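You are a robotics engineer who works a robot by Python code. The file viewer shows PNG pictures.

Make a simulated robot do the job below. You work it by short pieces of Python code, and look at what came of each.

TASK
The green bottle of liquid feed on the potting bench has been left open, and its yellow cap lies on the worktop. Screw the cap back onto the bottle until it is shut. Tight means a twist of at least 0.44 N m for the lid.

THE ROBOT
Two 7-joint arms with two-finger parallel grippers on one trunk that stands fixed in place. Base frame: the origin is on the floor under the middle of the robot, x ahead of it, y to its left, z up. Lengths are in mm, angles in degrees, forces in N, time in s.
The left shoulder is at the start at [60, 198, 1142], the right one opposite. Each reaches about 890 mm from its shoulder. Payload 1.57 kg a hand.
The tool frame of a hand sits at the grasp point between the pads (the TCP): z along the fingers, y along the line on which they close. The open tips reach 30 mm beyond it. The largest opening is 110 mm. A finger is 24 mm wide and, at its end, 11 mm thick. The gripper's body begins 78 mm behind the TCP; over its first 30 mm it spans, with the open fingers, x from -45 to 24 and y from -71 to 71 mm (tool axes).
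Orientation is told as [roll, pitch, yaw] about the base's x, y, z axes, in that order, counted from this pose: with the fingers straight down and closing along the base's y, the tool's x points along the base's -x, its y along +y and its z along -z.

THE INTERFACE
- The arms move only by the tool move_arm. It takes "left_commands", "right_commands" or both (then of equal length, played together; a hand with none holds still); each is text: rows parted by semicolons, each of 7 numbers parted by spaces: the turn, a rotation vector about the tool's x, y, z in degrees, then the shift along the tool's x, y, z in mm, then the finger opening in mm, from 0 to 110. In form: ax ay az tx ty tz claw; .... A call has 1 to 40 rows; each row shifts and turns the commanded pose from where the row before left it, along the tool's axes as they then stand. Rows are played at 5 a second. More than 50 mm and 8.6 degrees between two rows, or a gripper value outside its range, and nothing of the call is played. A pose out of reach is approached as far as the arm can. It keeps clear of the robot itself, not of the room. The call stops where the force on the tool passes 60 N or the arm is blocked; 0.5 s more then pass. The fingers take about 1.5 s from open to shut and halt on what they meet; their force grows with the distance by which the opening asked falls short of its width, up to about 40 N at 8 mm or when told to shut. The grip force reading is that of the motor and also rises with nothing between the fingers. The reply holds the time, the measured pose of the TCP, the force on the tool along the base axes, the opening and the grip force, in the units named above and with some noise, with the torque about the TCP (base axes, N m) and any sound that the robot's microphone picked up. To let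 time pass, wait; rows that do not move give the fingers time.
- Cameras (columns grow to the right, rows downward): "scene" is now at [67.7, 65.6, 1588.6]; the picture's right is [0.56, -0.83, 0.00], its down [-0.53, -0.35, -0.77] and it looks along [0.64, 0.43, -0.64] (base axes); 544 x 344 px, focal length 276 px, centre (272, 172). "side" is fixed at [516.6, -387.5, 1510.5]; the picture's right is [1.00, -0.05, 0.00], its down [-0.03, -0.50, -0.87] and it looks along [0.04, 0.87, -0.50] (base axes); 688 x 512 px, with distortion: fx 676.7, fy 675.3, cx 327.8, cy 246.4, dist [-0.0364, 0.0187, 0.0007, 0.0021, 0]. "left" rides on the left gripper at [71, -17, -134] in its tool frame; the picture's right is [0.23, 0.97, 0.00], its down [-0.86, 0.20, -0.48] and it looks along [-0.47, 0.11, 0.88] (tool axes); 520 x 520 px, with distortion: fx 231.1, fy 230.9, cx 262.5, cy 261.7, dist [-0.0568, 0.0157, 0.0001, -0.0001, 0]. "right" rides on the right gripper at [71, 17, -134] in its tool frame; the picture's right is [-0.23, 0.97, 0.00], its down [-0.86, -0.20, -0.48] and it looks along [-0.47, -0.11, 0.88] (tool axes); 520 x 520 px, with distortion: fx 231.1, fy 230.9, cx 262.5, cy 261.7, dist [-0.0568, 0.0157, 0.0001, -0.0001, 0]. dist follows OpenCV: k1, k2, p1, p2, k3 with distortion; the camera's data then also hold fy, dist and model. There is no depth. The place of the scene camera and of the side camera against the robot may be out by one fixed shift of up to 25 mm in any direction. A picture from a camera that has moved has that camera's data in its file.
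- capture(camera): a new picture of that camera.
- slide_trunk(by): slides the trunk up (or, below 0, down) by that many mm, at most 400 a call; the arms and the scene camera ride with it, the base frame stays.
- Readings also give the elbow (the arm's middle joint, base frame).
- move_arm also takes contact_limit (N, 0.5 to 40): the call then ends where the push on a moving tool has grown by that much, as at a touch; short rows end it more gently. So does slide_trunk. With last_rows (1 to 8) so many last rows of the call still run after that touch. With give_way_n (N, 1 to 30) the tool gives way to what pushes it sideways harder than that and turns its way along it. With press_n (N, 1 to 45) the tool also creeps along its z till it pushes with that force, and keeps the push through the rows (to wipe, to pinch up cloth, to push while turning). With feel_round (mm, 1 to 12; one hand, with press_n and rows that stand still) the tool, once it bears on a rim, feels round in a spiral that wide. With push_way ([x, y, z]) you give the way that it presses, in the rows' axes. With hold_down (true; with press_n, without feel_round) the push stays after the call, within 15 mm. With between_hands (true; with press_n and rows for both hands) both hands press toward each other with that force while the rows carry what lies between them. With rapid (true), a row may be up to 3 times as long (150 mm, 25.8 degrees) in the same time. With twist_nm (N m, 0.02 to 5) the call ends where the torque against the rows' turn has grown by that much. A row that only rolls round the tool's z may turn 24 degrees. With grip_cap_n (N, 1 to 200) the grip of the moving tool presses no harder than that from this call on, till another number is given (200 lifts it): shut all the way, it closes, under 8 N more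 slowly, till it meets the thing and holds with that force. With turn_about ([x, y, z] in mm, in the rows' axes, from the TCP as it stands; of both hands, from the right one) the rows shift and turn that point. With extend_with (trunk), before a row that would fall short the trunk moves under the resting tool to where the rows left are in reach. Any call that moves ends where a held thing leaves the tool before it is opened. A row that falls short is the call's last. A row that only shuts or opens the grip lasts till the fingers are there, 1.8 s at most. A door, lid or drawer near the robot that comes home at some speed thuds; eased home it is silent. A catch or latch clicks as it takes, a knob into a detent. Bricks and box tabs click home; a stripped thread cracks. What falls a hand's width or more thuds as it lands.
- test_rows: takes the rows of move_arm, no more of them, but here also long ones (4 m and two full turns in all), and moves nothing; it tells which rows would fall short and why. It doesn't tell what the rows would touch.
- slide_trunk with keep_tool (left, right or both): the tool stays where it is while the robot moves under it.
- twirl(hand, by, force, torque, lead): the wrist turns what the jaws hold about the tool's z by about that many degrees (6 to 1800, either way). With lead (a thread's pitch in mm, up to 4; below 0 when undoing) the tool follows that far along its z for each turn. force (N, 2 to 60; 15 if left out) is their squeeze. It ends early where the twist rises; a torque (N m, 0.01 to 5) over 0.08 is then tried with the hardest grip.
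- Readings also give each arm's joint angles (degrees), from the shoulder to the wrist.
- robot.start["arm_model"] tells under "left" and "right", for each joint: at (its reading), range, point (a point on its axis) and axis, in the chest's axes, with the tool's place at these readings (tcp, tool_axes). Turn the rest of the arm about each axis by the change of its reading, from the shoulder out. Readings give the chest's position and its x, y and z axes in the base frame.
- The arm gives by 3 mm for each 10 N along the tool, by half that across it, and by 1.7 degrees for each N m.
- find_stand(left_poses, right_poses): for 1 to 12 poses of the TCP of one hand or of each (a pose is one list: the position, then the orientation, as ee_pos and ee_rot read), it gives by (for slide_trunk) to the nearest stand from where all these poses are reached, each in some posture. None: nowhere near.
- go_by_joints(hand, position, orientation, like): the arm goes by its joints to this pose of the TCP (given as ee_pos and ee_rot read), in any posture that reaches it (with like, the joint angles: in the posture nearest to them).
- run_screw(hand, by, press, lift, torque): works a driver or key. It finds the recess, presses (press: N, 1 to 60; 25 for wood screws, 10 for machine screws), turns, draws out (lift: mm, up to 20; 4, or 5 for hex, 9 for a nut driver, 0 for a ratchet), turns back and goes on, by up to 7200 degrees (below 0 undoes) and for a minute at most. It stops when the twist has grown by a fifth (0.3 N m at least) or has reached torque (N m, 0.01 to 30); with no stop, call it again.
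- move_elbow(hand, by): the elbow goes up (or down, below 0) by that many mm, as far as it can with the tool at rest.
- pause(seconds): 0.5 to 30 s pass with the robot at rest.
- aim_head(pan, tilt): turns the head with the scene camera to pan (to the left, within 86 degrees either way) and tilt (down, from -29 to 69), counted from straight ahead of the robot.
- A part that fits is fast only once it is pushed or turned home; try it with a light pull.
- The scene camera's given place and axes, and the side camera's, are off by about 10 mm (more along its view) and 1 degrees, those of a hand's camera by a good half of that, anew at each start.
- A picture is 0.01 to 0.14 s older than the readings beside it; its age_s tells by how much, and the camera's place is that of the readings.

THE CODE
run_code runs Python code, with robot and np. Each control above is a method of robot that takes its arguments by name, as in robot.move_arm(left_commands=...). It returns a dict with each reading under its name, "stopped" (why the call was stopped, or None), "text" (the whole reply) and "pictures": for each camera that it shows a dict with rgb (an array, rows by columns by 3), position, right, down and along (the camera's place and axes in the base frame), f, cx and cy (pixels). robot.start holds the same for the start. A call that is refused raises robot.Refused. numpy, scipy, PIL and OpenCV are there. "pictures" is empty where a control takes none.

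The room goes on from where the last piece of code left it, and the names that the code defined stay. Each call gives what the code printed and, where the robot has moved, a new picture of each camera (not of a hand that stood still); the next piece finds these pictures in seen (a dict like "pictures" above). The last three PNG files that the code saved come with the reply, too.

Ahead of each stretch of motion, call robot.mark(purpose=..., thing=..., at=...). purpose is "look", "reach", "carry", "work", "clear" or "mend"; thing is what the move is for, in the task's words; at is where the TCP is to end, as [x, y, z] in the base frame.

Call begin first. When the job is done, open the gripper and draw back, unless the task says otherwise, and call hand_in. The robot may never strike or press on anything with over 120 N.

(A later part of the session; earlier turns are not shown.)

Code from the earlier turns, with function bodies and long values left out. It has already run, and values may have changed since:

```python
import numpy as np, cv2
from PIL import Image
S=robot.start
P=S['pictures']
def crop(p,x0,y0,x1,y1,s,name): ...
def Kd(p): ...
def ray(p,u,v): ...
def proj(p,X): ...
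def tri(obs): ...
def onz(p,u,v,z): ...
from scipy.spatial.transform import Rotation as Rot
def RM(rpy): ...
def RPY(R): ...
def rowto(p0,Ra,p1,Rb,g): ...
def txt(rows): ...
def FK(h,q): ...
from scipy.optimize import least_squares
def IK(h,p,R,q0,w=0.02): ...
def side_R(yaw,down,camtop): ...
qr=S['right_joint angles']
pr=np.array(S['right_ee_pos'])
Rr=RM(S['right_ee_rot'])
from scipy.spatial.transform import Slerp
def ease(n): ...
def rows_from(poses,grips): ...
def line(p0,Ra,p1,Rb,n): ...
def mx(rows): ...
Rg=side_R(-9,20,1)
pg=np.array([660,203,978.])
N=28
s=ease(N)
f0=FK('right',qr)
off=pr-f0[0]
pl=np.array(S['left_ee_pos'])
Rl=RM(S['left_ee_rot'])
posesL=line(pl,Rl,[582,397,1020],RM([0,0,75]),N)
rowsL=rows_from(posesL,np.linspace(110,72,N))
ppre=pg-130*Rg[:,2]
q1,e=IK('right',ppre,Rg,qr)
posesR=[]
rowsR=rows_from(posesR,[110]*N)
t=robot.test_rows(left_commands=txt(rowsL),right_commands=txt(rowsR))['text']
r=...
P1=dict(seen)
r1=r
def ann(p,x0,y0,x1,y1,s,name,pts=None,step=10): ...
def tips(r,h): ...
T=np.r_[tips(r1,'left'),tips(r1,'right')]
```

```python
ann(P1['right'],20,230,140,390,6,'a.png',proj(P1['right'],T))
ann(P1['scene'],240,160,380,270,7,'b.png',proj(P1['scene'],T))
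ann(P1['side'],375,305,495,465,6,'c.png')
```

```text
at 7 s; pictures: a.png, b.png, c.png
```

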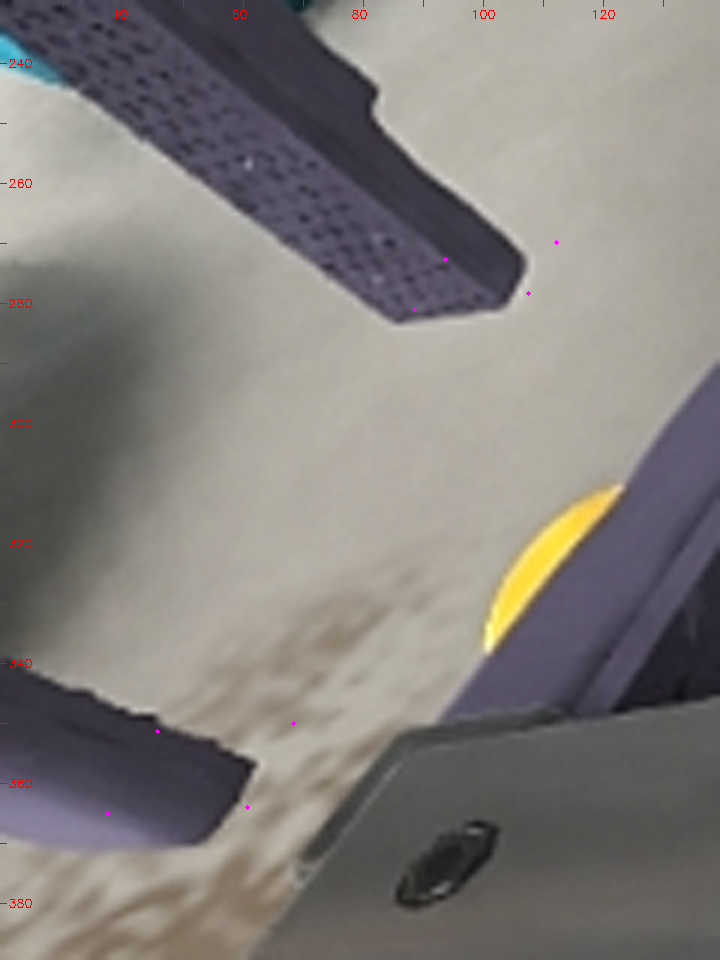

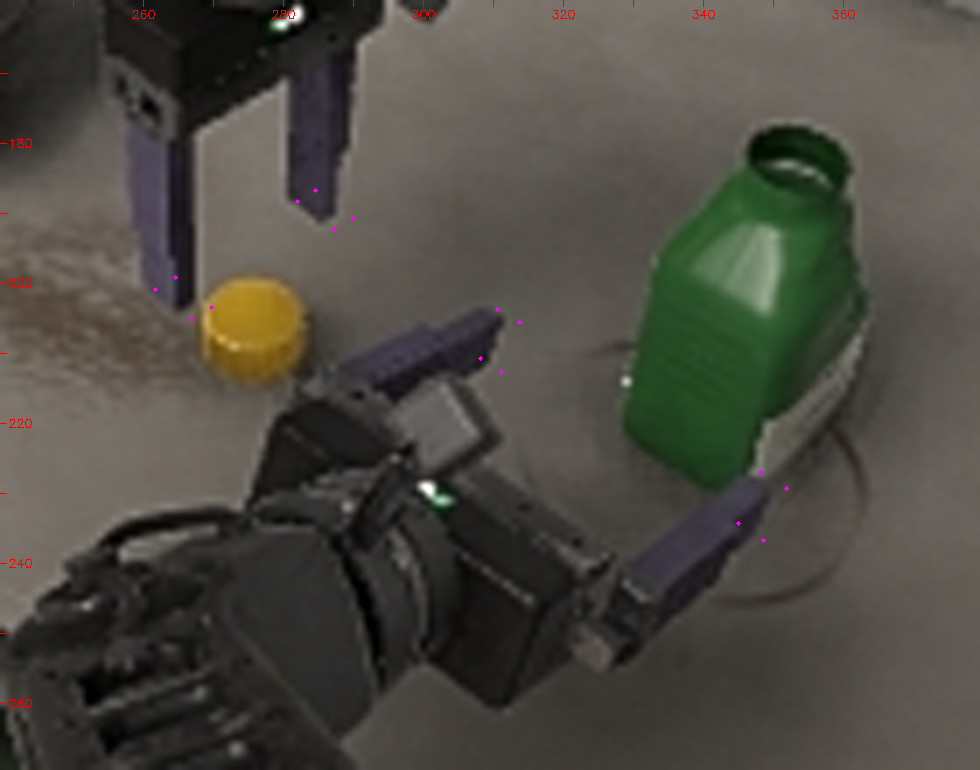

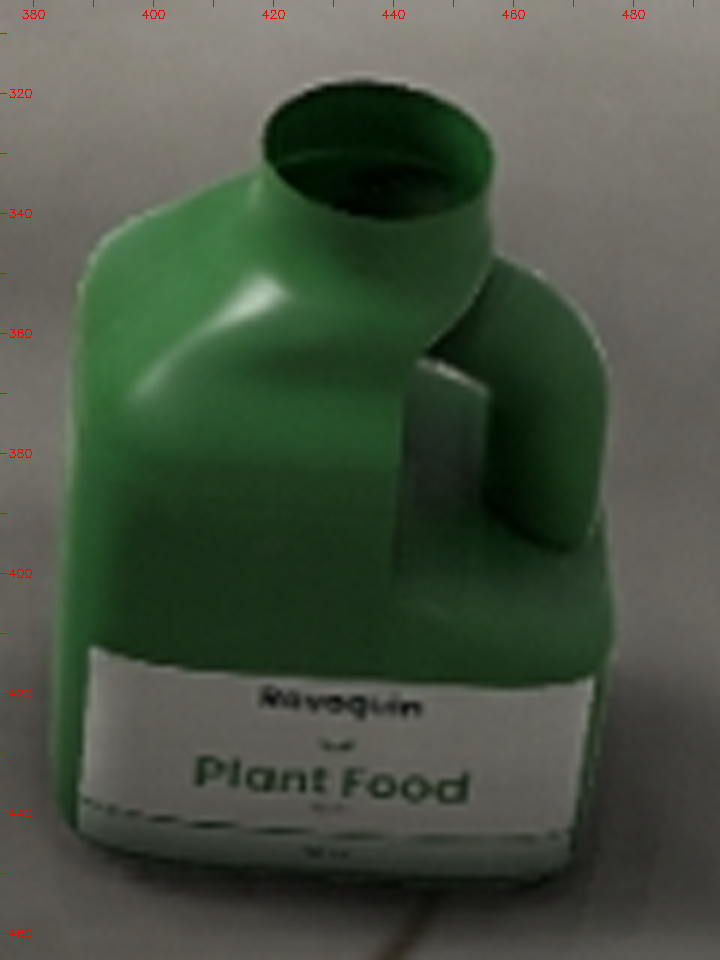

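```python
def adj(p,d):
    A=np.c_[p['right'],p['down'],p['along']].astype(float)
    q=dict(p); q['position']=np.array(p['position'])+A@d[:3]
    B=A@Rot.from_rotvec(d[3:],degrees=True).as_matrix()
    q['right'],q['down'],q['along']=B.T; return q
TH=np.linspace(0,2*np.pi,72,endpoint=False)
def circ(x,y,z,r): return np.c_[x+r*np.cos(TH),y+r*np.sin(TH),np.full(72,z)]
DIR=np.c_[np.cos(np.arange(16)*np.pi/8),np.sin(np.arange(16)*np.pi/8)]
def yellow_sup(p,box,s=8):
    x0,y0,x1,y1=box; a=np.asarray(p['rgb']).astype(np.float32)[y0:y1,x0:x1]
    a=cv2.resize(a,None,fx=s,fy=s,interpolation=cv2.INTER_CUBIC)
    sat=(0.5*(a[...,0]+a[...,1])-a[...,2])/(0.5*(a[...,0]+a[...,1])+10)
    m=(sat>0.42).astype(np.uint8); n,l,st,c=cv2.connectedComponentsWithStats(m); k=1+np.argmax(st[1:,4])
    v,u=np.nonzero(l==k); pts=np.c_[(u+.5)/s-.5+x0,(v+.5)/s-.5+y0]
    return (pts@DIR.T).max(0)
capO=[('side',P['side'],yellow_sup(P['side'],(315,300,370,350)),0.7),('scene',P['scene'],yellow_sup(P['scene'],(262,192,292,222)),0.7),
      ('right',P['right'],yellow_sup(P['right'],(462,222,512,268)),2.0),('left',P1['left'],yellow_sup(P1['left'],(210,185,275,255)),1.0)]
for c in capO: print(c[0],c[2][[0,8,4,12]])
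mouthO=[('side',P1['side'],[418.2,456.8,317.9,341.0],.5),('right',P1['right'],[217.4,258.4,112.7,130.7],.5),('scene',P1['scene'],[346.4,361,177.4,187.3],.6)]
# (cam,pic,reading,hand,sy,sx,u,v,sigma)
tipO=[('side',P1['side'],r1,'left',1,1,301.3,288.3,.8),('side',P1['side'],r1,'left',-1,1,353.5,295,.8),
('side',P1['side'],r1,'right',-1,-1,325.3,335.5,.8),('side',P1['side'],r1,'right',-1,1,332,320.5,.8),('side',P1['side'],r1,'right',1,1,321.5,383.3,.8),
('right',P1['right'],r1,'right',-1,1,187.3,247,.6),('right',P1['right'],r1,'right',-1,-1,198.7,271.7,.6),('right',P1['right'],r1,'right',1,1,335.2,213,.6),('right',P1['right'],r1,'right',1,-1,337.6,241.7,.6),
('left',P1['left'],r1,'left',-1,1,212.5,218,.8),('left',P1['left'],r1,'left',-1,-1,209.5,246,1.5),('left',P1['left'],r1,'left',1,1,313,240.2,.8),('left',P1['left'],r1,'left',1,-1,303,265.5,.8),
('right',P1['right'],r1,'left',-1,1,103.6,280.8,1.5),('right',P1['right'],r1,'left',-1,-1,85.6,283.3,1.5),('right',P1['right'],r1,'left',1,1,62.3,356.6,2),
('scene',P1['scene'],r1,'left',-1,1,285.3,191.5,.8),('scene',P1['scene'],r1,'left',-1,-1,280.6,187.8,.8),('scene',P1['scene'],r1,'left',1,1,267.3,202.5,.8),('scene',P1['scene'],r1,'right',-1,1,311.6,205,.8),('scene',P1['scene'],r1,'right',1,1,347.3,227.3,1)]
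CN=['side','scene','left','right']
def unpack(x): return {c:x[6*i:6*i+6] for i,c in enumerate(CN)},x[24:29],x[29:33],x[33:36]
def res(x,verb=False):
    D,cap,mo,tg=unpack(x); o=[]
    for c in CN:
        sg=np.array([15,15,20,1,1,1.]) if c in('side','scene') else np.array([4,4,8,.6,.6,.6]); o+=list(D[c]/sg)
    o+=[(tg[0]-30)/1.5,(tg[1]-11.5)/1,tg[2]/0.7]
    for c,p,sup,sg in capO:
        X=np.r_[circ(cap[0],cap[1],cap[2],cap[3]-1),circ(cap[0],cap[1],cap[2]-1,cap[3]),circ(cap[0],cap[1],cap[2]-cap[4],cap[3])]
        e=(proj(adj(p,D[c]),X)@DIR.T).max(0)-sup; o+=list(e/sg/2)
        if verb: print('cap',c,e[::2])
    for c,p,b,sg in mouthO:
        uv=proj(adj(p,D[c]),circ(*mo)); e=np.array([uv[:,0].min(),uv[:,0].max(),uv[:,1].min(),uv[:,1].max()])-b; o+=list(e/sg)
        if verb: print('mouth',c,e)
    for c,p,r,h,sy,sx,u,v,sg in tipO:
        X=np.array(r[h+'_ee_pos'])+RM(r[h+'_ee_rot'])@np.array([sx*tg[1],sy*(r[h+'_grip_width']/2+tg[2]),tg[0]])
        e=proj(adj(p,D[c]),X)[0]-[u,v]; o+=list(e/sg)
        if verb: print('tip',c,h,e)
    return np.array(o)
x0=np.r_[np.zeros(24),595,395,935,22,22,685,195,1070,19,30,12,0]
sol=least_squares(res,x0); D,cap,mo,tg=unpack(sol.x); res(sol.x,True)
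sd=np.sqrt(np.diag(np.linalg.inv(sol.jac.T@sol.jac)))
print(D,'\ncap',cap,sd[24:29],'\nmouth',mo,sd[29:33],'\ntip',tg)
```

```text
side [ 357.2 -324.2  341.2 -310.3]
scene [ 283.2 -267.8  213.8 -199.1]
right [ 503.3 -470.9  256.4 -231.1]
left [ 265.1 -217.2  244.3 -195.7]
cap side [ 0.  -0.4  0.  -0.2 -0.4 -0.1 -0.1  0.1]
cap scene [-0.4  0.1  0.1 -0.1 -0.5  0.2 -0.  -0. ]
cap right [0.7 0.3 0.7 1.  1.  0.9 0.1 0.9]
cap left [ 0.2 -0.1  0.7  0.8 -0.6  0.3  0.8  0.1]
mouth side [ 0.1 -0.1  0.1 -0.1]
mouth right [-0.1  0.1 -0.   0. ]
mouth scene [-0.2  0.3  0.  -0. ]
tip side left [-0.6 -0.4]
tip side left [ 0.  -0.3]
tip side right [ 0.3 -0.2]
tip side right [0.1 1. ]
tip side right [-0.1 -0.1]
tip right right [ 0.4 -0.1]
tip right right [-0.2  0.1]
tip right right [-0.2  0. ]
tip right right [ 0.2 -0. ]
tip left left [ 0.3 -0.1]
tip left left [-0.6  0.4]
tip left left [-0.4 -0.4]
tip left left [0.1 0.3]
tip right left [-0.1 -0.3]
tip right left [-0.3 -0.1]
tip right left [-0.6 -0.3]
tip scene left [ 0.2 -0.1]
tip scene left [-0.2 -0.2]
tip scene left [-0.   0.3]
tip scene right [0.  0.1]
tip scene right [-0.5 -0.3]
{'side': array([15.1,  5.6, -2.8,  0.2,  0.4, -0.6]), 'scene': array([ 0.1,  1.8,  6.8, -0. ,  0.4, -0.2]), 'left': array([ 2.2, -1.1,  6.3, -0.1,  0.2,  0. ]), 'right': array([ 2.6, -1.8,  4.9, -0.1, -0.3,  0.4])} 
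cap [599.7 400.6 931.1  23.5  21.5] [0.8 1.4 2.5 0.6 2.3] 
mouth [ 688.6  197.5 1062.5   20.9] [1.8 0.6 0.9 0.3] 
tip [30.  11.4  0.9]
at 7 s; pictures: none, as the robot has not moved
```

```python
def C(pics,c): return adj(pics[c],D[c])
sd_,rt,lf,sc=C(P1,'side'),C(P1,'right'),C(P1,'left'),C(P1,'scene')
for z in (910,):
    print('side base',[onz(sd_,u,v,z) for u,v in[(395,447.5),(410,449.3),(430,450.7),(455,452)]])
    print('right base',[onz(rt,u,v,z) for u,v in[(249,259),(256,261.3),(275,257.5),(290,253),(297,247)]])
    print('left base',[onz(lf,u,v,z) for u,v in[(60,4),(100,10),(150,14),(165,6)]])
print('label top-left',tri([(sd_,389.5,412.4),(rt,292,216),(sc,348.2,219.8)]))
print('label tr',tri([(sd_,473.3,417.4),(sc,362.6,206)]))
a=onz(sd_,400,440.5,925);b=onz(sd_,460,444,925);print(a,b,np.degrees(np.arctan2(*(b-a)[[1,0]])))
a=onz(sd_,405,415.7,965);b=onz(sd_,455,418.7,965);print(a,b,np.degrees(np.arctan2(*(b-a)[[1,0]])))
def body(cx,cy,yaw,L,W,z,rc=10):
    pts=[]
    for sx,sy,a0 in((1,1,0),(-1,1,90),(-1,-1,180),(1,-1,270)):
        for a in np.radians(np.linspace(a0,a0+90,5)): pts.append([sx*(L/2-rc)+rc*np.cos(a),sy*(W/2-rc)+rc*np.sin(a)])
    pts=np.array(pts);c,s_=np.cos(np.radians(yaw)),np.sin(np.radians(yaw))
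    return np.c_[cx+pts@[c,-s_],cy+pts@[s_,c],np.full(len(pts),z)]
B=np.r_[body(686,198,-8,104,62,912),body(686,198,-8,104,62,965),body(686,198,-8,104,62,1010)]
ann(sd_,375,305,495,465,6,'a.png',proj(sd_,B)); ann(rt,200,100,320,280,5,'b.png',proj(rt,B)); ann(sc,315,165,380,240,10,'c.png',proj(sc,B))
```

```text
side base [array([647.8, 172. , 910. ]), array([665. , 168.5, 910. ]), array([688.1, 165.4, 910. ]), array([717. , 162.1, 910. ])]
right base [array([654.5, 235.8, 910. ]), array([646.3, 227.7, 910. ]), array([641.7, 202.5, 910. ]), array([640.6, 182.2, 910. ]), array([646.6, 170.3, 910. ])]
left base [array([726.6, 229.7, 910. ]), array([698. , 233.2, 910. ]), array([660.6, 236.5, 910. ]), array([648.1, 232.5, 910. ])]
label top-left (array([638. , 172.8, 966.9]), [array([-0. ,  0.9,  0.9]), array([-1.1,  1. , -1.6]), array([ 1.1, -1.9,  0.7])])
label tr (array([730. , 163.1, 957.1]), [array([-3.2, -2.4, -3.7]), array([3.2, 2.4, 3.7])])
[652.2 168.3 925. ] [720.7 160.  925. ] -6.915110608617457
[655. 167. 965.] [710.5 160.  965. ] -7.19220342290062
at 7 s; pictures: a.png, b.png, c.png
```

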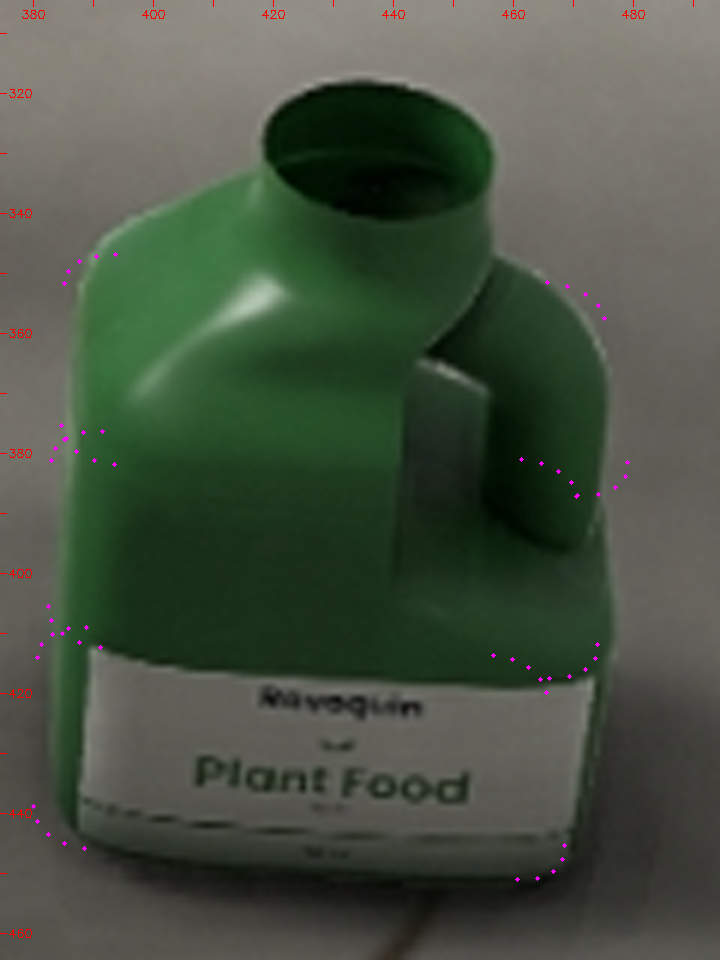

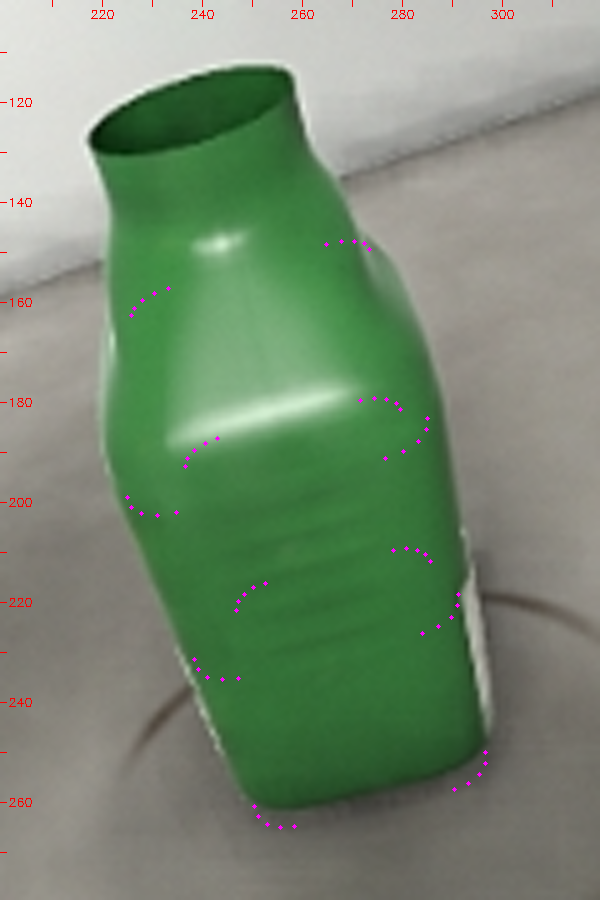

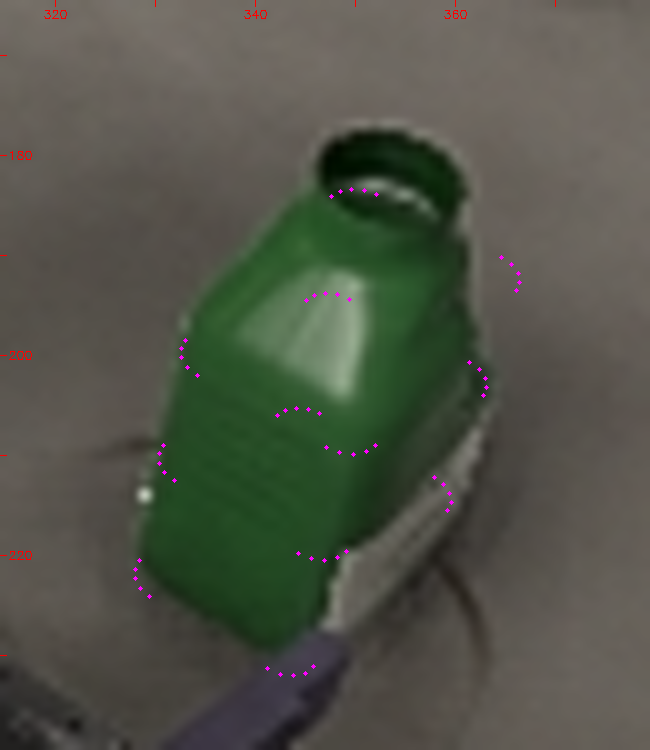

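```python
def cur(r,h): return np.array(r[h+'_ee_pos']),RM(r[h+'_ee_rot'])
def show(r):
    print('\n'.join(l for l in r['text'].split('\n') if not l.startswith(('chest','head','trunk'))))
ax=np.array([np.cos(np.radians(-7)),np.sin(np.radians(-7)),0])
Rg=side_R(-7,20,1); pg=np.array([688.8,197.8,972])-12*ax
N=12
pR,RR=cur(r,'right');pL,RL=cur(r,'left')
posesR=line(pR,RR,pg,Rg,N)
sE=ease(N); pc=np.array([599.7,400.6,945.])
posesL=[]
for (p,R),a in zip(line(pL,RL,pc,RM([0,0,75]),N),sE):
    b=min(1,a/0.55); b=b*b*(3-2*b); p=p.copy(); p[:2]=pL[:2]+(pc[:2]-pL[:2])*b; posesL.append((p,R))
rowsR=rows_from(posesR,[110]*N); rowsL=rows_from(posesL,[72]*N)
t=robot.test_rows(left_commands=txt(rowsL),right_commands=txt(rowsR))['text'];print(t,mx(rowsR),pg)
if 'every row' in t:
    robot.mark(purpose='reach',thing='green bottle (right hand) and yellow cap (left hand)',at=[float(v) for v in pg.round()])
    r=robot.move_arm(left_commands=txt(rowsL),right_commands=txt(rowsR)); show(r)
```

```text
every row is in reach (np.float64(0.2), np.float64(14.6)) [676.9 199.3 972. ]
time: 10.5
left_ee_pos: [600.6, 403.3, 944.0]
left_ee_rot: [-0.2, -0.1, 74.7]
left_force: [-0.9, -1.1, -0.1]
left_wrist_torque: [0.01, -0.02, -0.01]
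left_grip_width: 72.6
left_gripper_force: 0.1
left_joint angles: [33.3, 46.2, 27.0, 67.0, -41.6, 69.6, 74.8]
left_elbow: [274.7, 376.0, 1281.2]
right_ee_pos: [677.7, 200.3, 971.1]
right_ee_rot: [0.7, 70.0, 173.6]
right_force: [0.3, 0.2, 0.6]
right_wrist_torque: [-0.04, 0.0, 0.0]
right_grip_width: 110.0
right_gripper_force: 0.1
right_joint angles: [-60.8, 83.8, -29.6, 64.6, -80.8, 41.4, -55.2]
right_elbow: [225.8, 45.1, 1234.0]
left joints allow a turn about the tool's z of: [250.0, -110.0]
right joints allow a turn about the tool's z of: [270.0, -110.0]
at 11 s; pictures: scene, right, left, side
```

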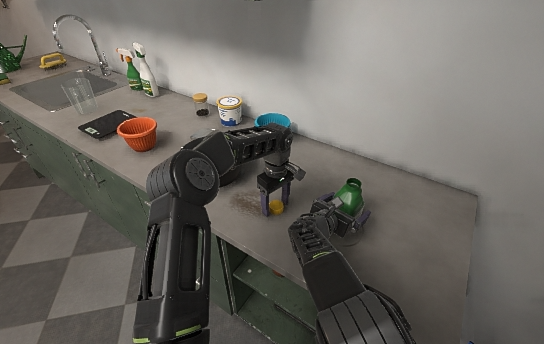

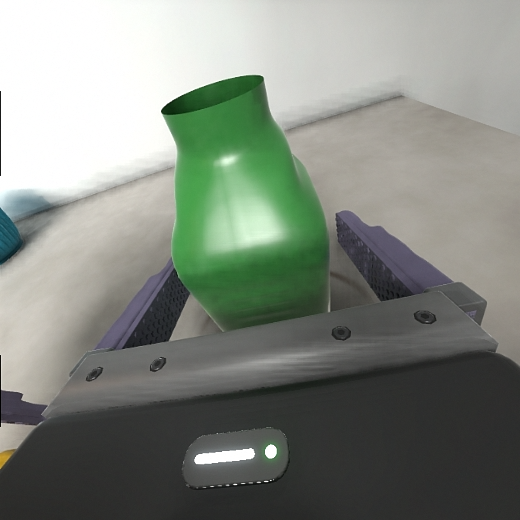

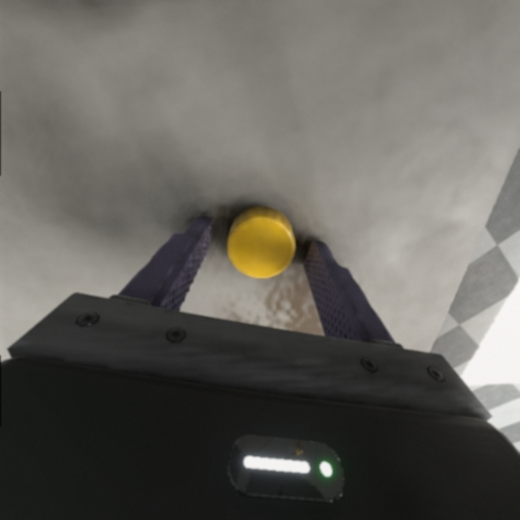

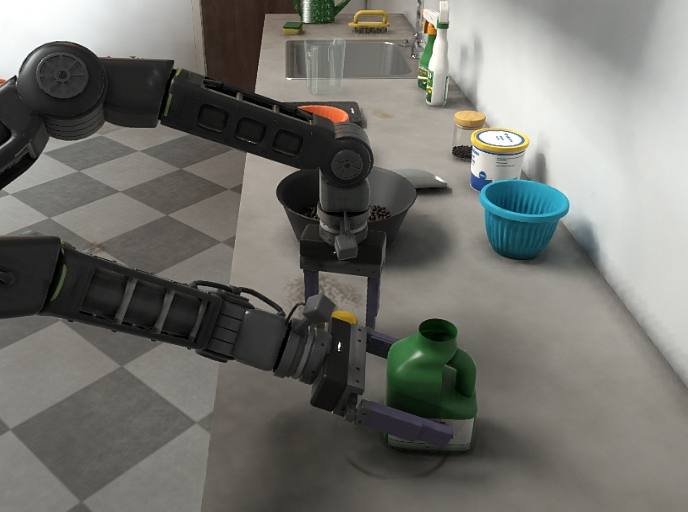

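```python
P2=dict(seen); r2=r
capO.append(('left',P2['left'],yellow_sup(P2['left'],(220,198,302,288)),1.0))
def green_top(p):
    pass
mouthB=mouthO.copy()
sol=least_squares(res,sol.x); D,cap,mo,tg=unpack(sol.x)
sd=np.sqrt(np.diag(np.linalg.inv(sol.jac.T@sol.jac)))
print(D,'\ncap',cap,sd[24:29],'\nmouth',mo,sd[29:33],'\ntip',tg)
pL,RL=cur(r,'left'); print('cap top in tool',RL.T@(cap[:3]-pL))
ann(C(P2,'left'),190,190,340,300,7,'a.png',proj(C(P2,'left'),np.r_[circ(*cap[:4])[::3],circ(cap[0],cap[1],cap[2]-cap[4],cap[3])[::3],tips(r,'left')]))
ann(C(P2,'right'),150,60,290,160,7,'b.png',proj(C(P2,'right'),circ(*mo)[::2]))
```

```text
{'side': array([15.6,  4.7, -3.3,  0.2,  0.4, -0.6]), 'scene': array([-0.5,  1.5,  6.9, -0.1,  0.4, -0.2]), 'left': array([ 2. , -0.5,  6.1,  0.1,  0.3,  0.1]), 'right': array([ 2.7, -1.8,  4.9, -0.1, -0.3,  0.4])} 
cap [599.6 400.1 930.7  23.6  20.7] [0.5 1.1 2.4 0.6 2.2] 
mouth [ 688.7  197.5 1062.5   20.9] [1.7 0.6 0.9 0.3] 
tip [30.  11.4  0.9]
cap top in tool [ 3.4  0.1 13.3]
at 11 s; pictures: a.png, b.png
```

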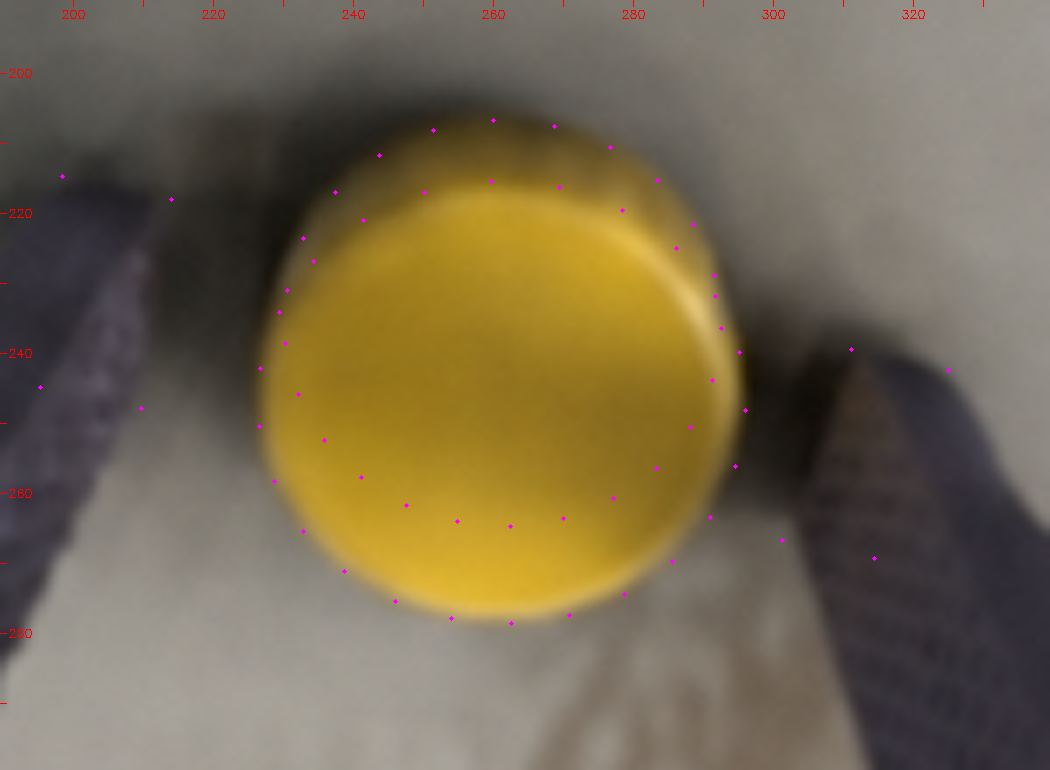

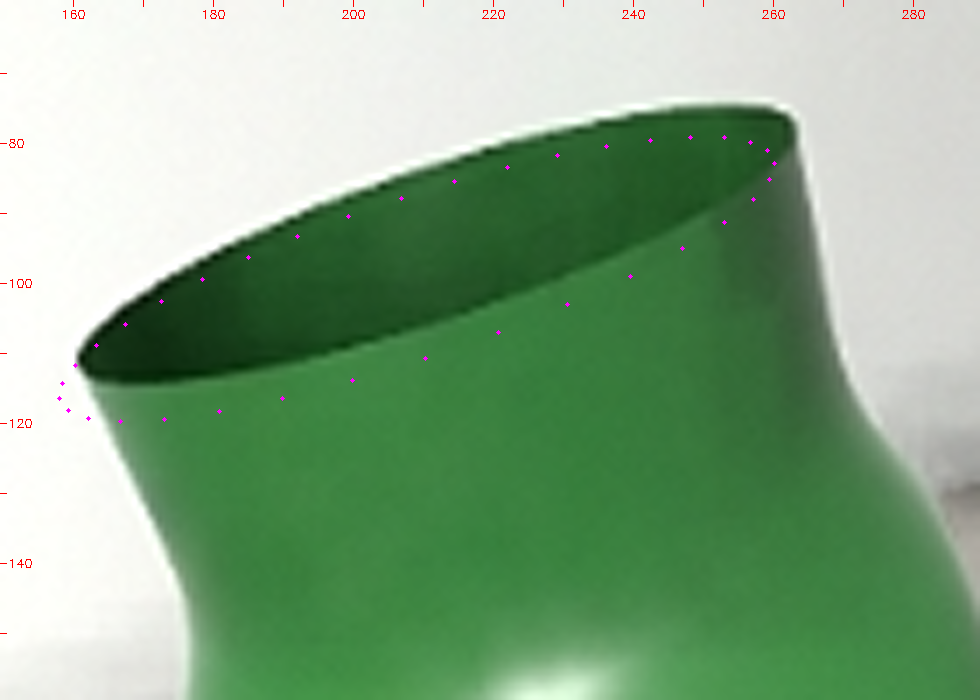

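```python
robot.mark(purpose='reach',thing='green bottle (right hand) and yellow cap (left hand)',at=[677,199,972])
r=robot.move_arm(left_commands='0 0 0 3 0 0 62; 0 0 0 0 0 0 0; 0 0 0 0 0 0 0',right_commands='0 0 0 0 1.2 0 90; 0 0 0 0 0 0 0; 0 0 0 0 0 0 0',grip_cap_n=30); show(r)
```

```text
time: 12.4
left_ee_pos: [600.6, 399.6, 943.9]
left_ee_rot: [-0.2, 0.0, 74.7]
left_force: [0.0, -0.4, -0.2]
left_mean force: [-0.3, -0.6, 0.06]
left_wrist_torque: [-0.01, 0.03, 0.03]
left_grip_width: 46.7
left_gripper_force: 27.1
left_joint angles: [33.2, 45.9, 26.9, 67.8, -41.5, 69.3, 75.1]
left_elbow: [271.5, 378.3, 1280.5]
right_ee_pos: [677.3, 199.8, 970.9]
right_ee_rot: [0.7, 69.9, 173.6]
right_force: [-0.3, -1.3, 1.4]
right_mean force: [0.47, -1.14, 0.59]
right_wrist_torque: [0.04, -0.09, -0.04]
right_grip_width: 73.3
right_gripper_force: 27.4
right_joint angles: [-60.9, 83.7, -29.6, 64.7, -80.8, 41.4, -55.2]
right_elbow: [225.1, 48.2, 1234.0]
left joints allow a turn about the tool's z of: [250.0, -140.0]
right joints allow a turn about the tool's z of: [270.0, -110.0]
at 12 s; pictures: scene, right, left, side
```

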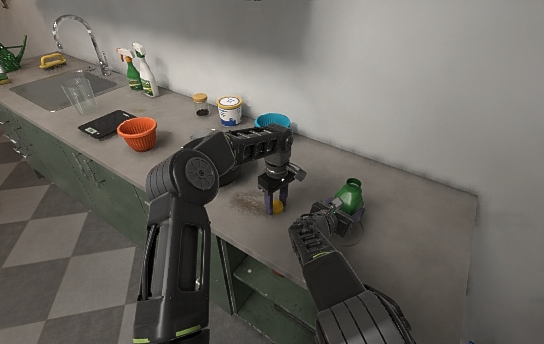

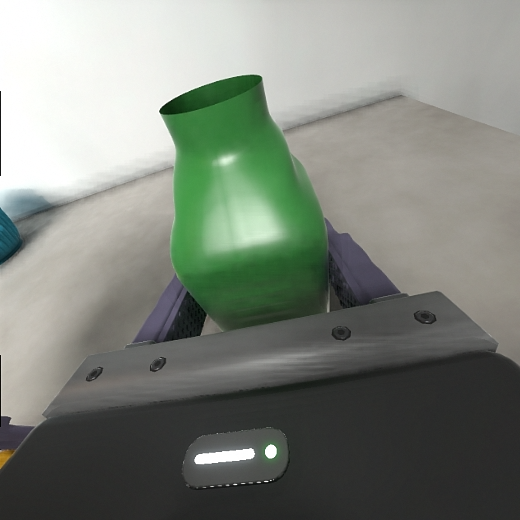

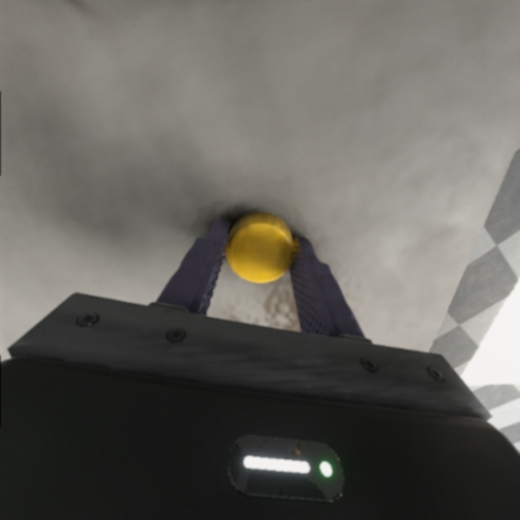

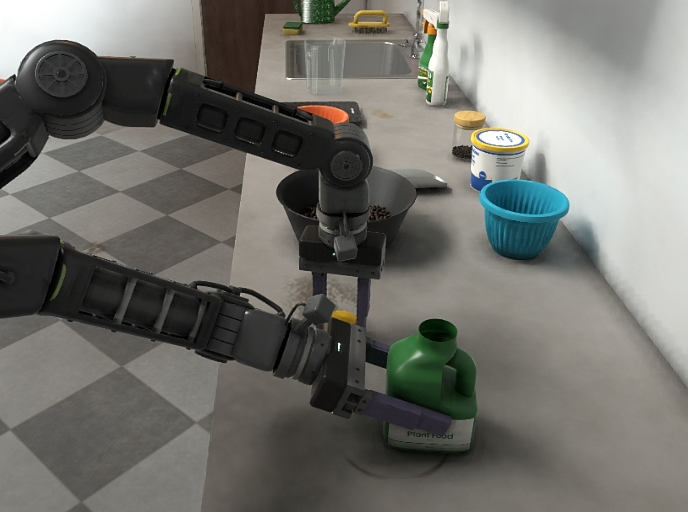

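```python
P3=dict(seen); r3=r
pR0,RR0=cur(r,'right');pL0,RL0=cur(r,'left')
mouth0=np.array([688.8,197.3,1063.5])
def Rz(a): return Rot.from_euler('z',a,degrees=True).as_matrix()
def sm(t): t=np.clip(t,0,1); return t*t*(3-2*t)
def plan(mx_,my_,dyaw,yawL,N=22):
    m1=np.array([mx_,my_,mouth0[2]]); PR=[];PL=[]
    for i in range(N+1):
        t=i/N; tr=min(1,t/0.85)
        a=sm((tr-0.1)/0.8); h=10*sm(tr/0.22)*sm((1-tr)/0.25)
        Q=Rz(dyaw*a); PR.append((mouth0+(m1-mouth0)*a+Q@(pR0-mouth0)+[0,0,h],Q@RR0))
        b=sm((t-0.15)/0.85); z=pL0[2]+(1122-pL0[2])*sm(t/0.62)-10*sm((t-0.8)/0.2)
        p=pL0+(m1-pL0)*b; p[2]=z
        Rl=Rz((yawL-74.7)*sm((t-0.08)/0.9))@Slerp([0,1],Rot.from_matrix([RL0,RM([0,0,74.7])]))(sm(t)).as_matrix()
        PL.append((p,Rl))
    return PL,PR
for cand in [(570,185,0,150),(570,170,10,150),(560,160,15,150),(575,160,15,150)]:
    PL,PR=plan(*cand); a=rows_from(PL,[0]*22); b=rows_from(PR,[0]*22)
    a2=a+[[0,0,0,0,0,20,0]]+[[0,0,75,0,0,2,0]]*4; b2=b+[[0]*7]*5
    print(cand,mx(a),mx(b),robot.test_rows(left_commands=txt(a2),right_commands=txt(b2))['text'])
for (p,R),(q,_) in zip(PL,PR): print(p,q)
```

```text
(570, 185, 0, 150) (np.float64(5.7), np.float64(23.1)) (np.float64(0.0), np.float64(12.0)) every row is in reach
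(570, 170, 10, 150) (np.float64(5.7), np.float64(23.6)) (np.float64(1.0), np.float64(12.3)) every row is in reach
(560, 160, 15, 150) (np.float64(5.7), np.float64(24.1)) (np.float64(1.5), np.float64(13.5)) every row is in reach
(575, 160, 15, 150) (np.float64(5.7), np.float64(24.0)) (np.float64(1.5), np.float64(12.1)) every row is in reach
[600.6 399.6 943.9] [677.3 199.8 970.9]
[600.6 399.6 946.6] [677.3 199.8 972.4]
[600.6 399.6 954.3] [677.3 199.8 975.7]
[600.6 399.6 966. ] [675.4 199.1 979.1]
[600.5 398.6 980.9] [671.  197.6 980.9]
[600.  394.  998.2] [664.4 195.2 980.9]
[ 599.2  386.1 1017. ] [656.  192.3 980.9]
[ 598.   375.2 1036.5] [646.2 188.8 980.9]
[ 596.6  361.8 1055.8] [635.5 185.  980.9]
[ 594.9  346.4 1074.2] [624.2 181.  980.9]
[ 593.1  329.4 1090.7] [612.8 177.  980.9]
[ 591.2  311.2 1104.6] [601.6 173.1 980.9]
[ 589.1  292.3 1114.9] [591.2 169.3 980.9]
[ 587.1  273.1 1120.9] [581.8 166.  980.9]
[ 585.  254. 1122.] [573.9 163.2 980.9]
[ 583.1  235.6 1122. ] [567.9 161.1 979.8]
[ 581.2  218.2 1122. ] [564.3 159.8 977.1]
[ 579.5  202.2 1122. ] [563.2 159.4 973.9]
[ 578.   188.2 1121.8] [563.2 159.4 971.5]
[ 576.8  176.5 1119.6] [563.2 159.4 970.9]
[ 575.8  167.6 1116.3] [563.2 159.4 970.9]
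[ 575.2  162.  1113.3] [563.2 159.4 970.9]
[ 575.  160. 1112.] [563.2 159.4 970.9]
at 12 s; pictures: scene, side
```

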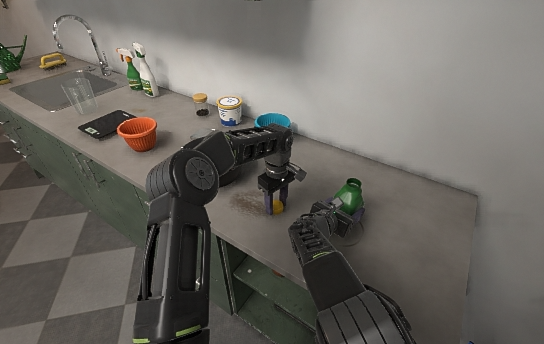

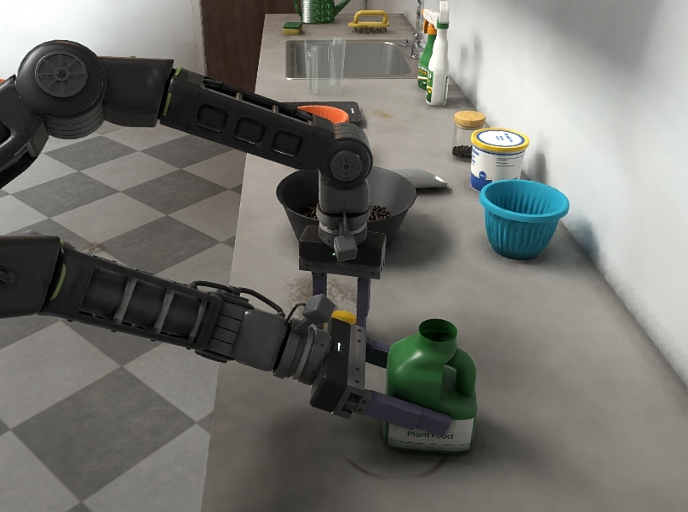

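```python
PL,PR=plan(570,170,10,150); a=rows_from(PL,[0]*22); b=rows_from(PR,[0]*22)
robot.mark(purpose='carry',thing='yellow cap to the mouth of the green bottle, and the bottle into reach',at=[570,170,1112])
r=robot.move_arm(left_commands=txt(a),right_commands=txt(b)); show(r); print(PR[-1][0],RPY(PR[-1][1]))
```

```text
time: 17.1
left_ee_pos: [570.5, 168.9, 1113.0]
left_ee_rot: [0.0, -0.2, 149.9]
left_force: [-0.3, -0.1, -0.4]
left_wrist_torque: [-0.01, -0.01, -0.03]
left_grip_width: 46.7
left_gripper_force: 27.0
left_joint angles: [-21.3, 31.1, -14.8, 75.4, -12.7, 77.8, 161.4]
left_elbow: [239.3, 225.8, 1396.1]
right_ee_pos: [560.8, 170.3, 981.2]
right_ee_rot: [0.8, 71.3, -176.2]
right_force: [4.5, 0.9, 21.6]
right_wrist_torque: [-0.26, -0.29, 0.06]
right_grip_width: 74.3
right_gripper_force: 31.5
right_joint angles: [-81.1, 71.5, -36.3, 103.8, -106.9, 36.4, -18.9]
right_elbow: [127.9, 54.3, 1312.8]
left joints allow a turn about the tool's z of: [340.0, -10.0]
right joints allow a turn about the tool's z of: [220.0, -90.0]
[558.2 170.5 970.9] [   0.7   69.9 -176.4]
at 17 s; pictures: scene, right, left, side
```

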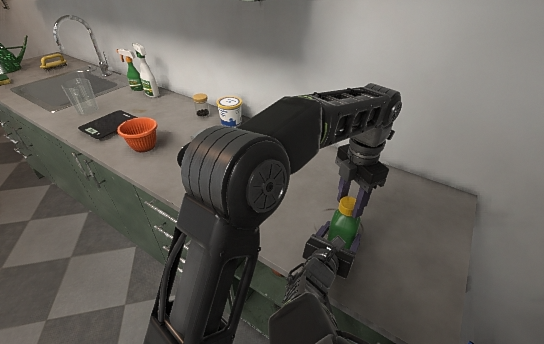

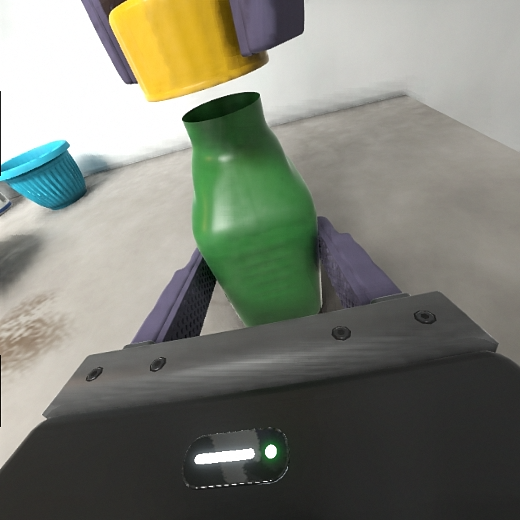

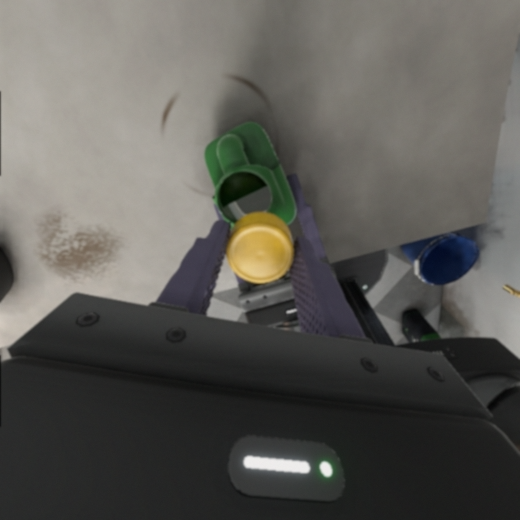

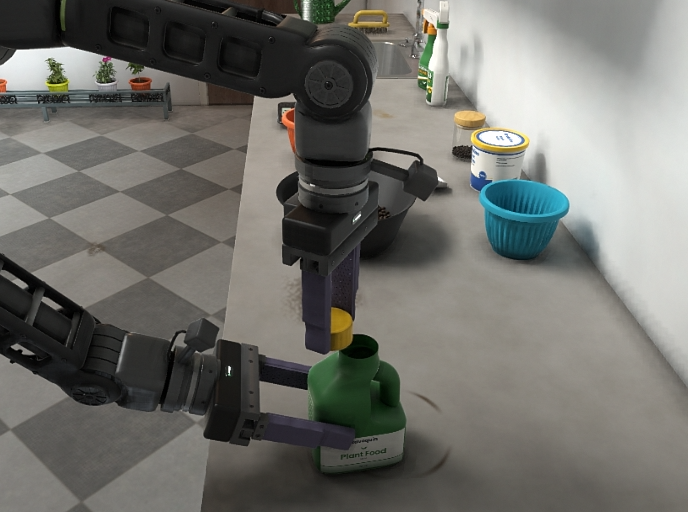

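```python
P4=dict(seen); r4=r
ann(C(P4,'side'),290,295,420,485,5,'a.png')
ann(C(P4,'right'),100,0,350,340,3,'b.png')
ann(C(P4,'left'),190,110,330,300,5,'c.png')
```

```text
at 17 s; pictures: a.png, b.png, c.png
```

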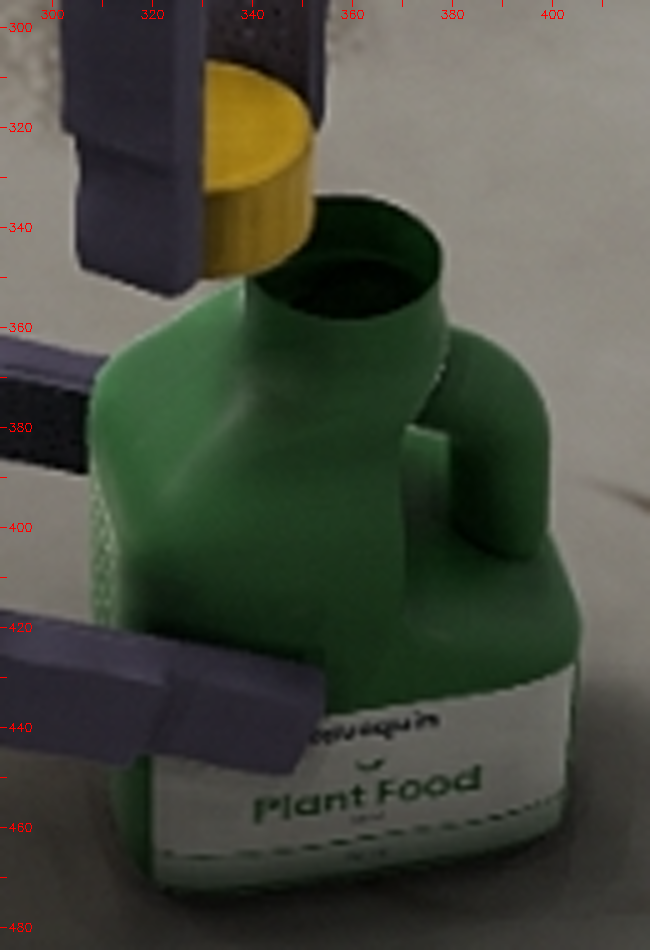

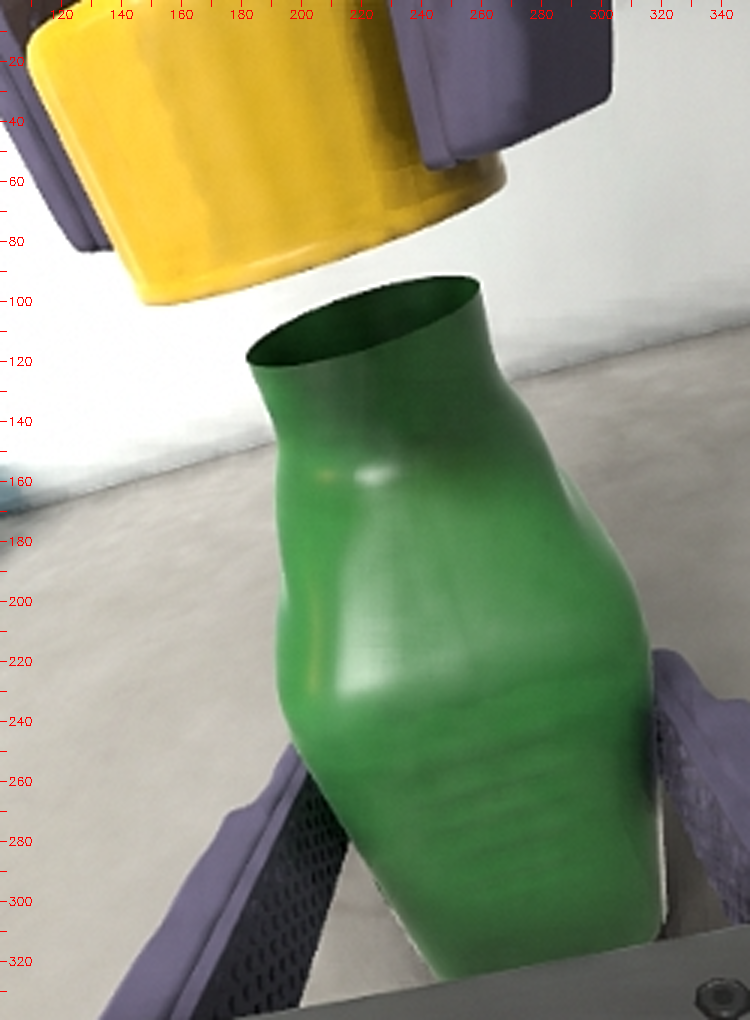

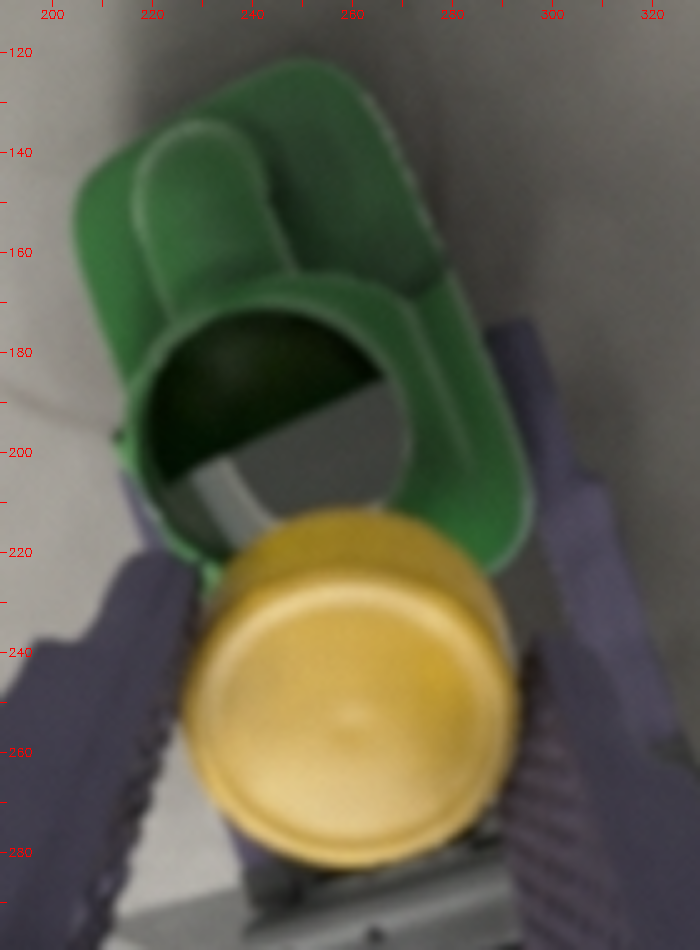

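```python
sd_,rt,lf,sc=[C(P4,c) for c in('side','right','left','scene')]
print('base',[onz(sd_,u,v,910) for u,v in[(330,473.6),(350,472),(370,469.3),(390,465.5)]])
a=onz(sd_,330,466,925);b=onz(sd_,390,458,925);print(a,b,np.degrees(np.arctan2(*(b-a)[[1,0]])))
a=onz(sd_,356,436,962);b=onz(sd_,392,430.7,962);print(a,b,np.degrees(np.arctan2(*(b-a)[[1,0]])))
print('left edges',[onz(lf,u,v,965) for u,v in[(266,134),(280,165),(205,160),(214,187)]])
def rim_pts(p,seed,box,s=6,thr=None):
    pass
def circ3(c,r,tx,ty):
    Q=Rot.from_euler('xy',[tx,ty],degrees=True).as_matrix()
    t=np.linspace(0,2*np.pi,361); return np.array(c)+(np.c_[r*np.cos(t),r*np.sin(t),0*t])@Q.T
def dist_curve(uv,pts):
    a=uv[:-1];d=uv[1:]-a;out=[]
    for q in pts:
        t=np.clip(((q-a)*d).sum(1)/(d*d).sum(1),0,1);e=q-(a+t[:,None]*d);k=np.argmin((e*e).sum(1))
        out.append((d[k,0]*e[k,1]-d[k,1]*e[k,0])/np.linalg.norm(d[k]))
    return np.array(out)
def cv(pts,x0,y0,s): return np.array(pts,float)/s-.5+[x0,y0]
oS=cv([(350,195),(400,207),(432,231),(442,258),(428,290),(390,312),(340,320),(290,311),(260,293)],290,295,5)
oR=cv([(246,358),(262,337),(300,316),(360,293),(420,279),(460,276),(480,285),(460,306),(410,331),(350,354),(290,366),(260,366)],100,0,3)
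oL=cv([(270,308),(200,328),(155,380),(139,440),(155,505),(190,550),(340,325),(390,375),(409,440),(395,500)],190,110,5)
def f(x,tilt=True):
    X=circ3(x[:3],x[3],x[4],x[5]); return np.r_[dist_curve(proj(sd_,X),oS),dist_curve(proj(rt,X),oR)/1.5,dist_curve(proj(lf,X),oL)/1.5]
s_=least_squares(f,[598,175,1063,21,0,0]); print(s_.x,s_.fun)
print('cap expected bottom centre',cur(r,'left')[0]+cur(r,'left')[1]@[0,0,34])
pL,RL=cur(r,'left')
capc=np.r_[circ(pL[0],pL[1],pL[2]-34,23.6)[::2],circ(pL[0],pL[1],pL[2]-13.3,23.6)[::2]]
X=np.r_[circ3(s_.x[:3],s_.x[3],*s_.x[4:])[::10],capc,tips(r,'left'),tips(r,'right')]
ann(sd_,290,295,420,485,5,'a.png',proj(sd_,X));ann(rt,100,0,350,340,3,'b.png',proj(rt,X));ann(lf,190,110,330,300,5,'c.png',proj(lf,X))
```

```text
base [array([569.3, 135.8, 910. ]), array([592. , 137.2, 910. ]), array([614.9, 140.2, 910. ]), array([638.3, 144.8, 910. ])]
[569.  133.3 925. ] [637.1 142.2 925. ] 7.419000997663599
[597.4 141.  962. ] [637.8 147.4 962. ] 8.885696734856309
left edges [array([639.1, 141.5, 965. ]), array([604.9, 135.4, 965. ]), array([634.4, 213.2, 965. ]), array([604.2, 214.8, 965. ])]
[ 599.6  171.5 1063.3   20.9    0.3   -0.1] [-0.4 -0.4 -0.5 -0.6 -0.4 -0.   0.7  1.2  1.4 -0.3  0.   0.   0.1  0.1
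  0.3  0.4 -0.4 -0.6 -0.  -0.1 -0.3  0.4  0.6  0.4  0.4  0.2  0.2  0.2
 -0.4 -0.9 -1.4]
cap expected bottom centre [ 570.4  169.  1079. ]
at 17 s; pictures: a.png, b.png, c.png
```

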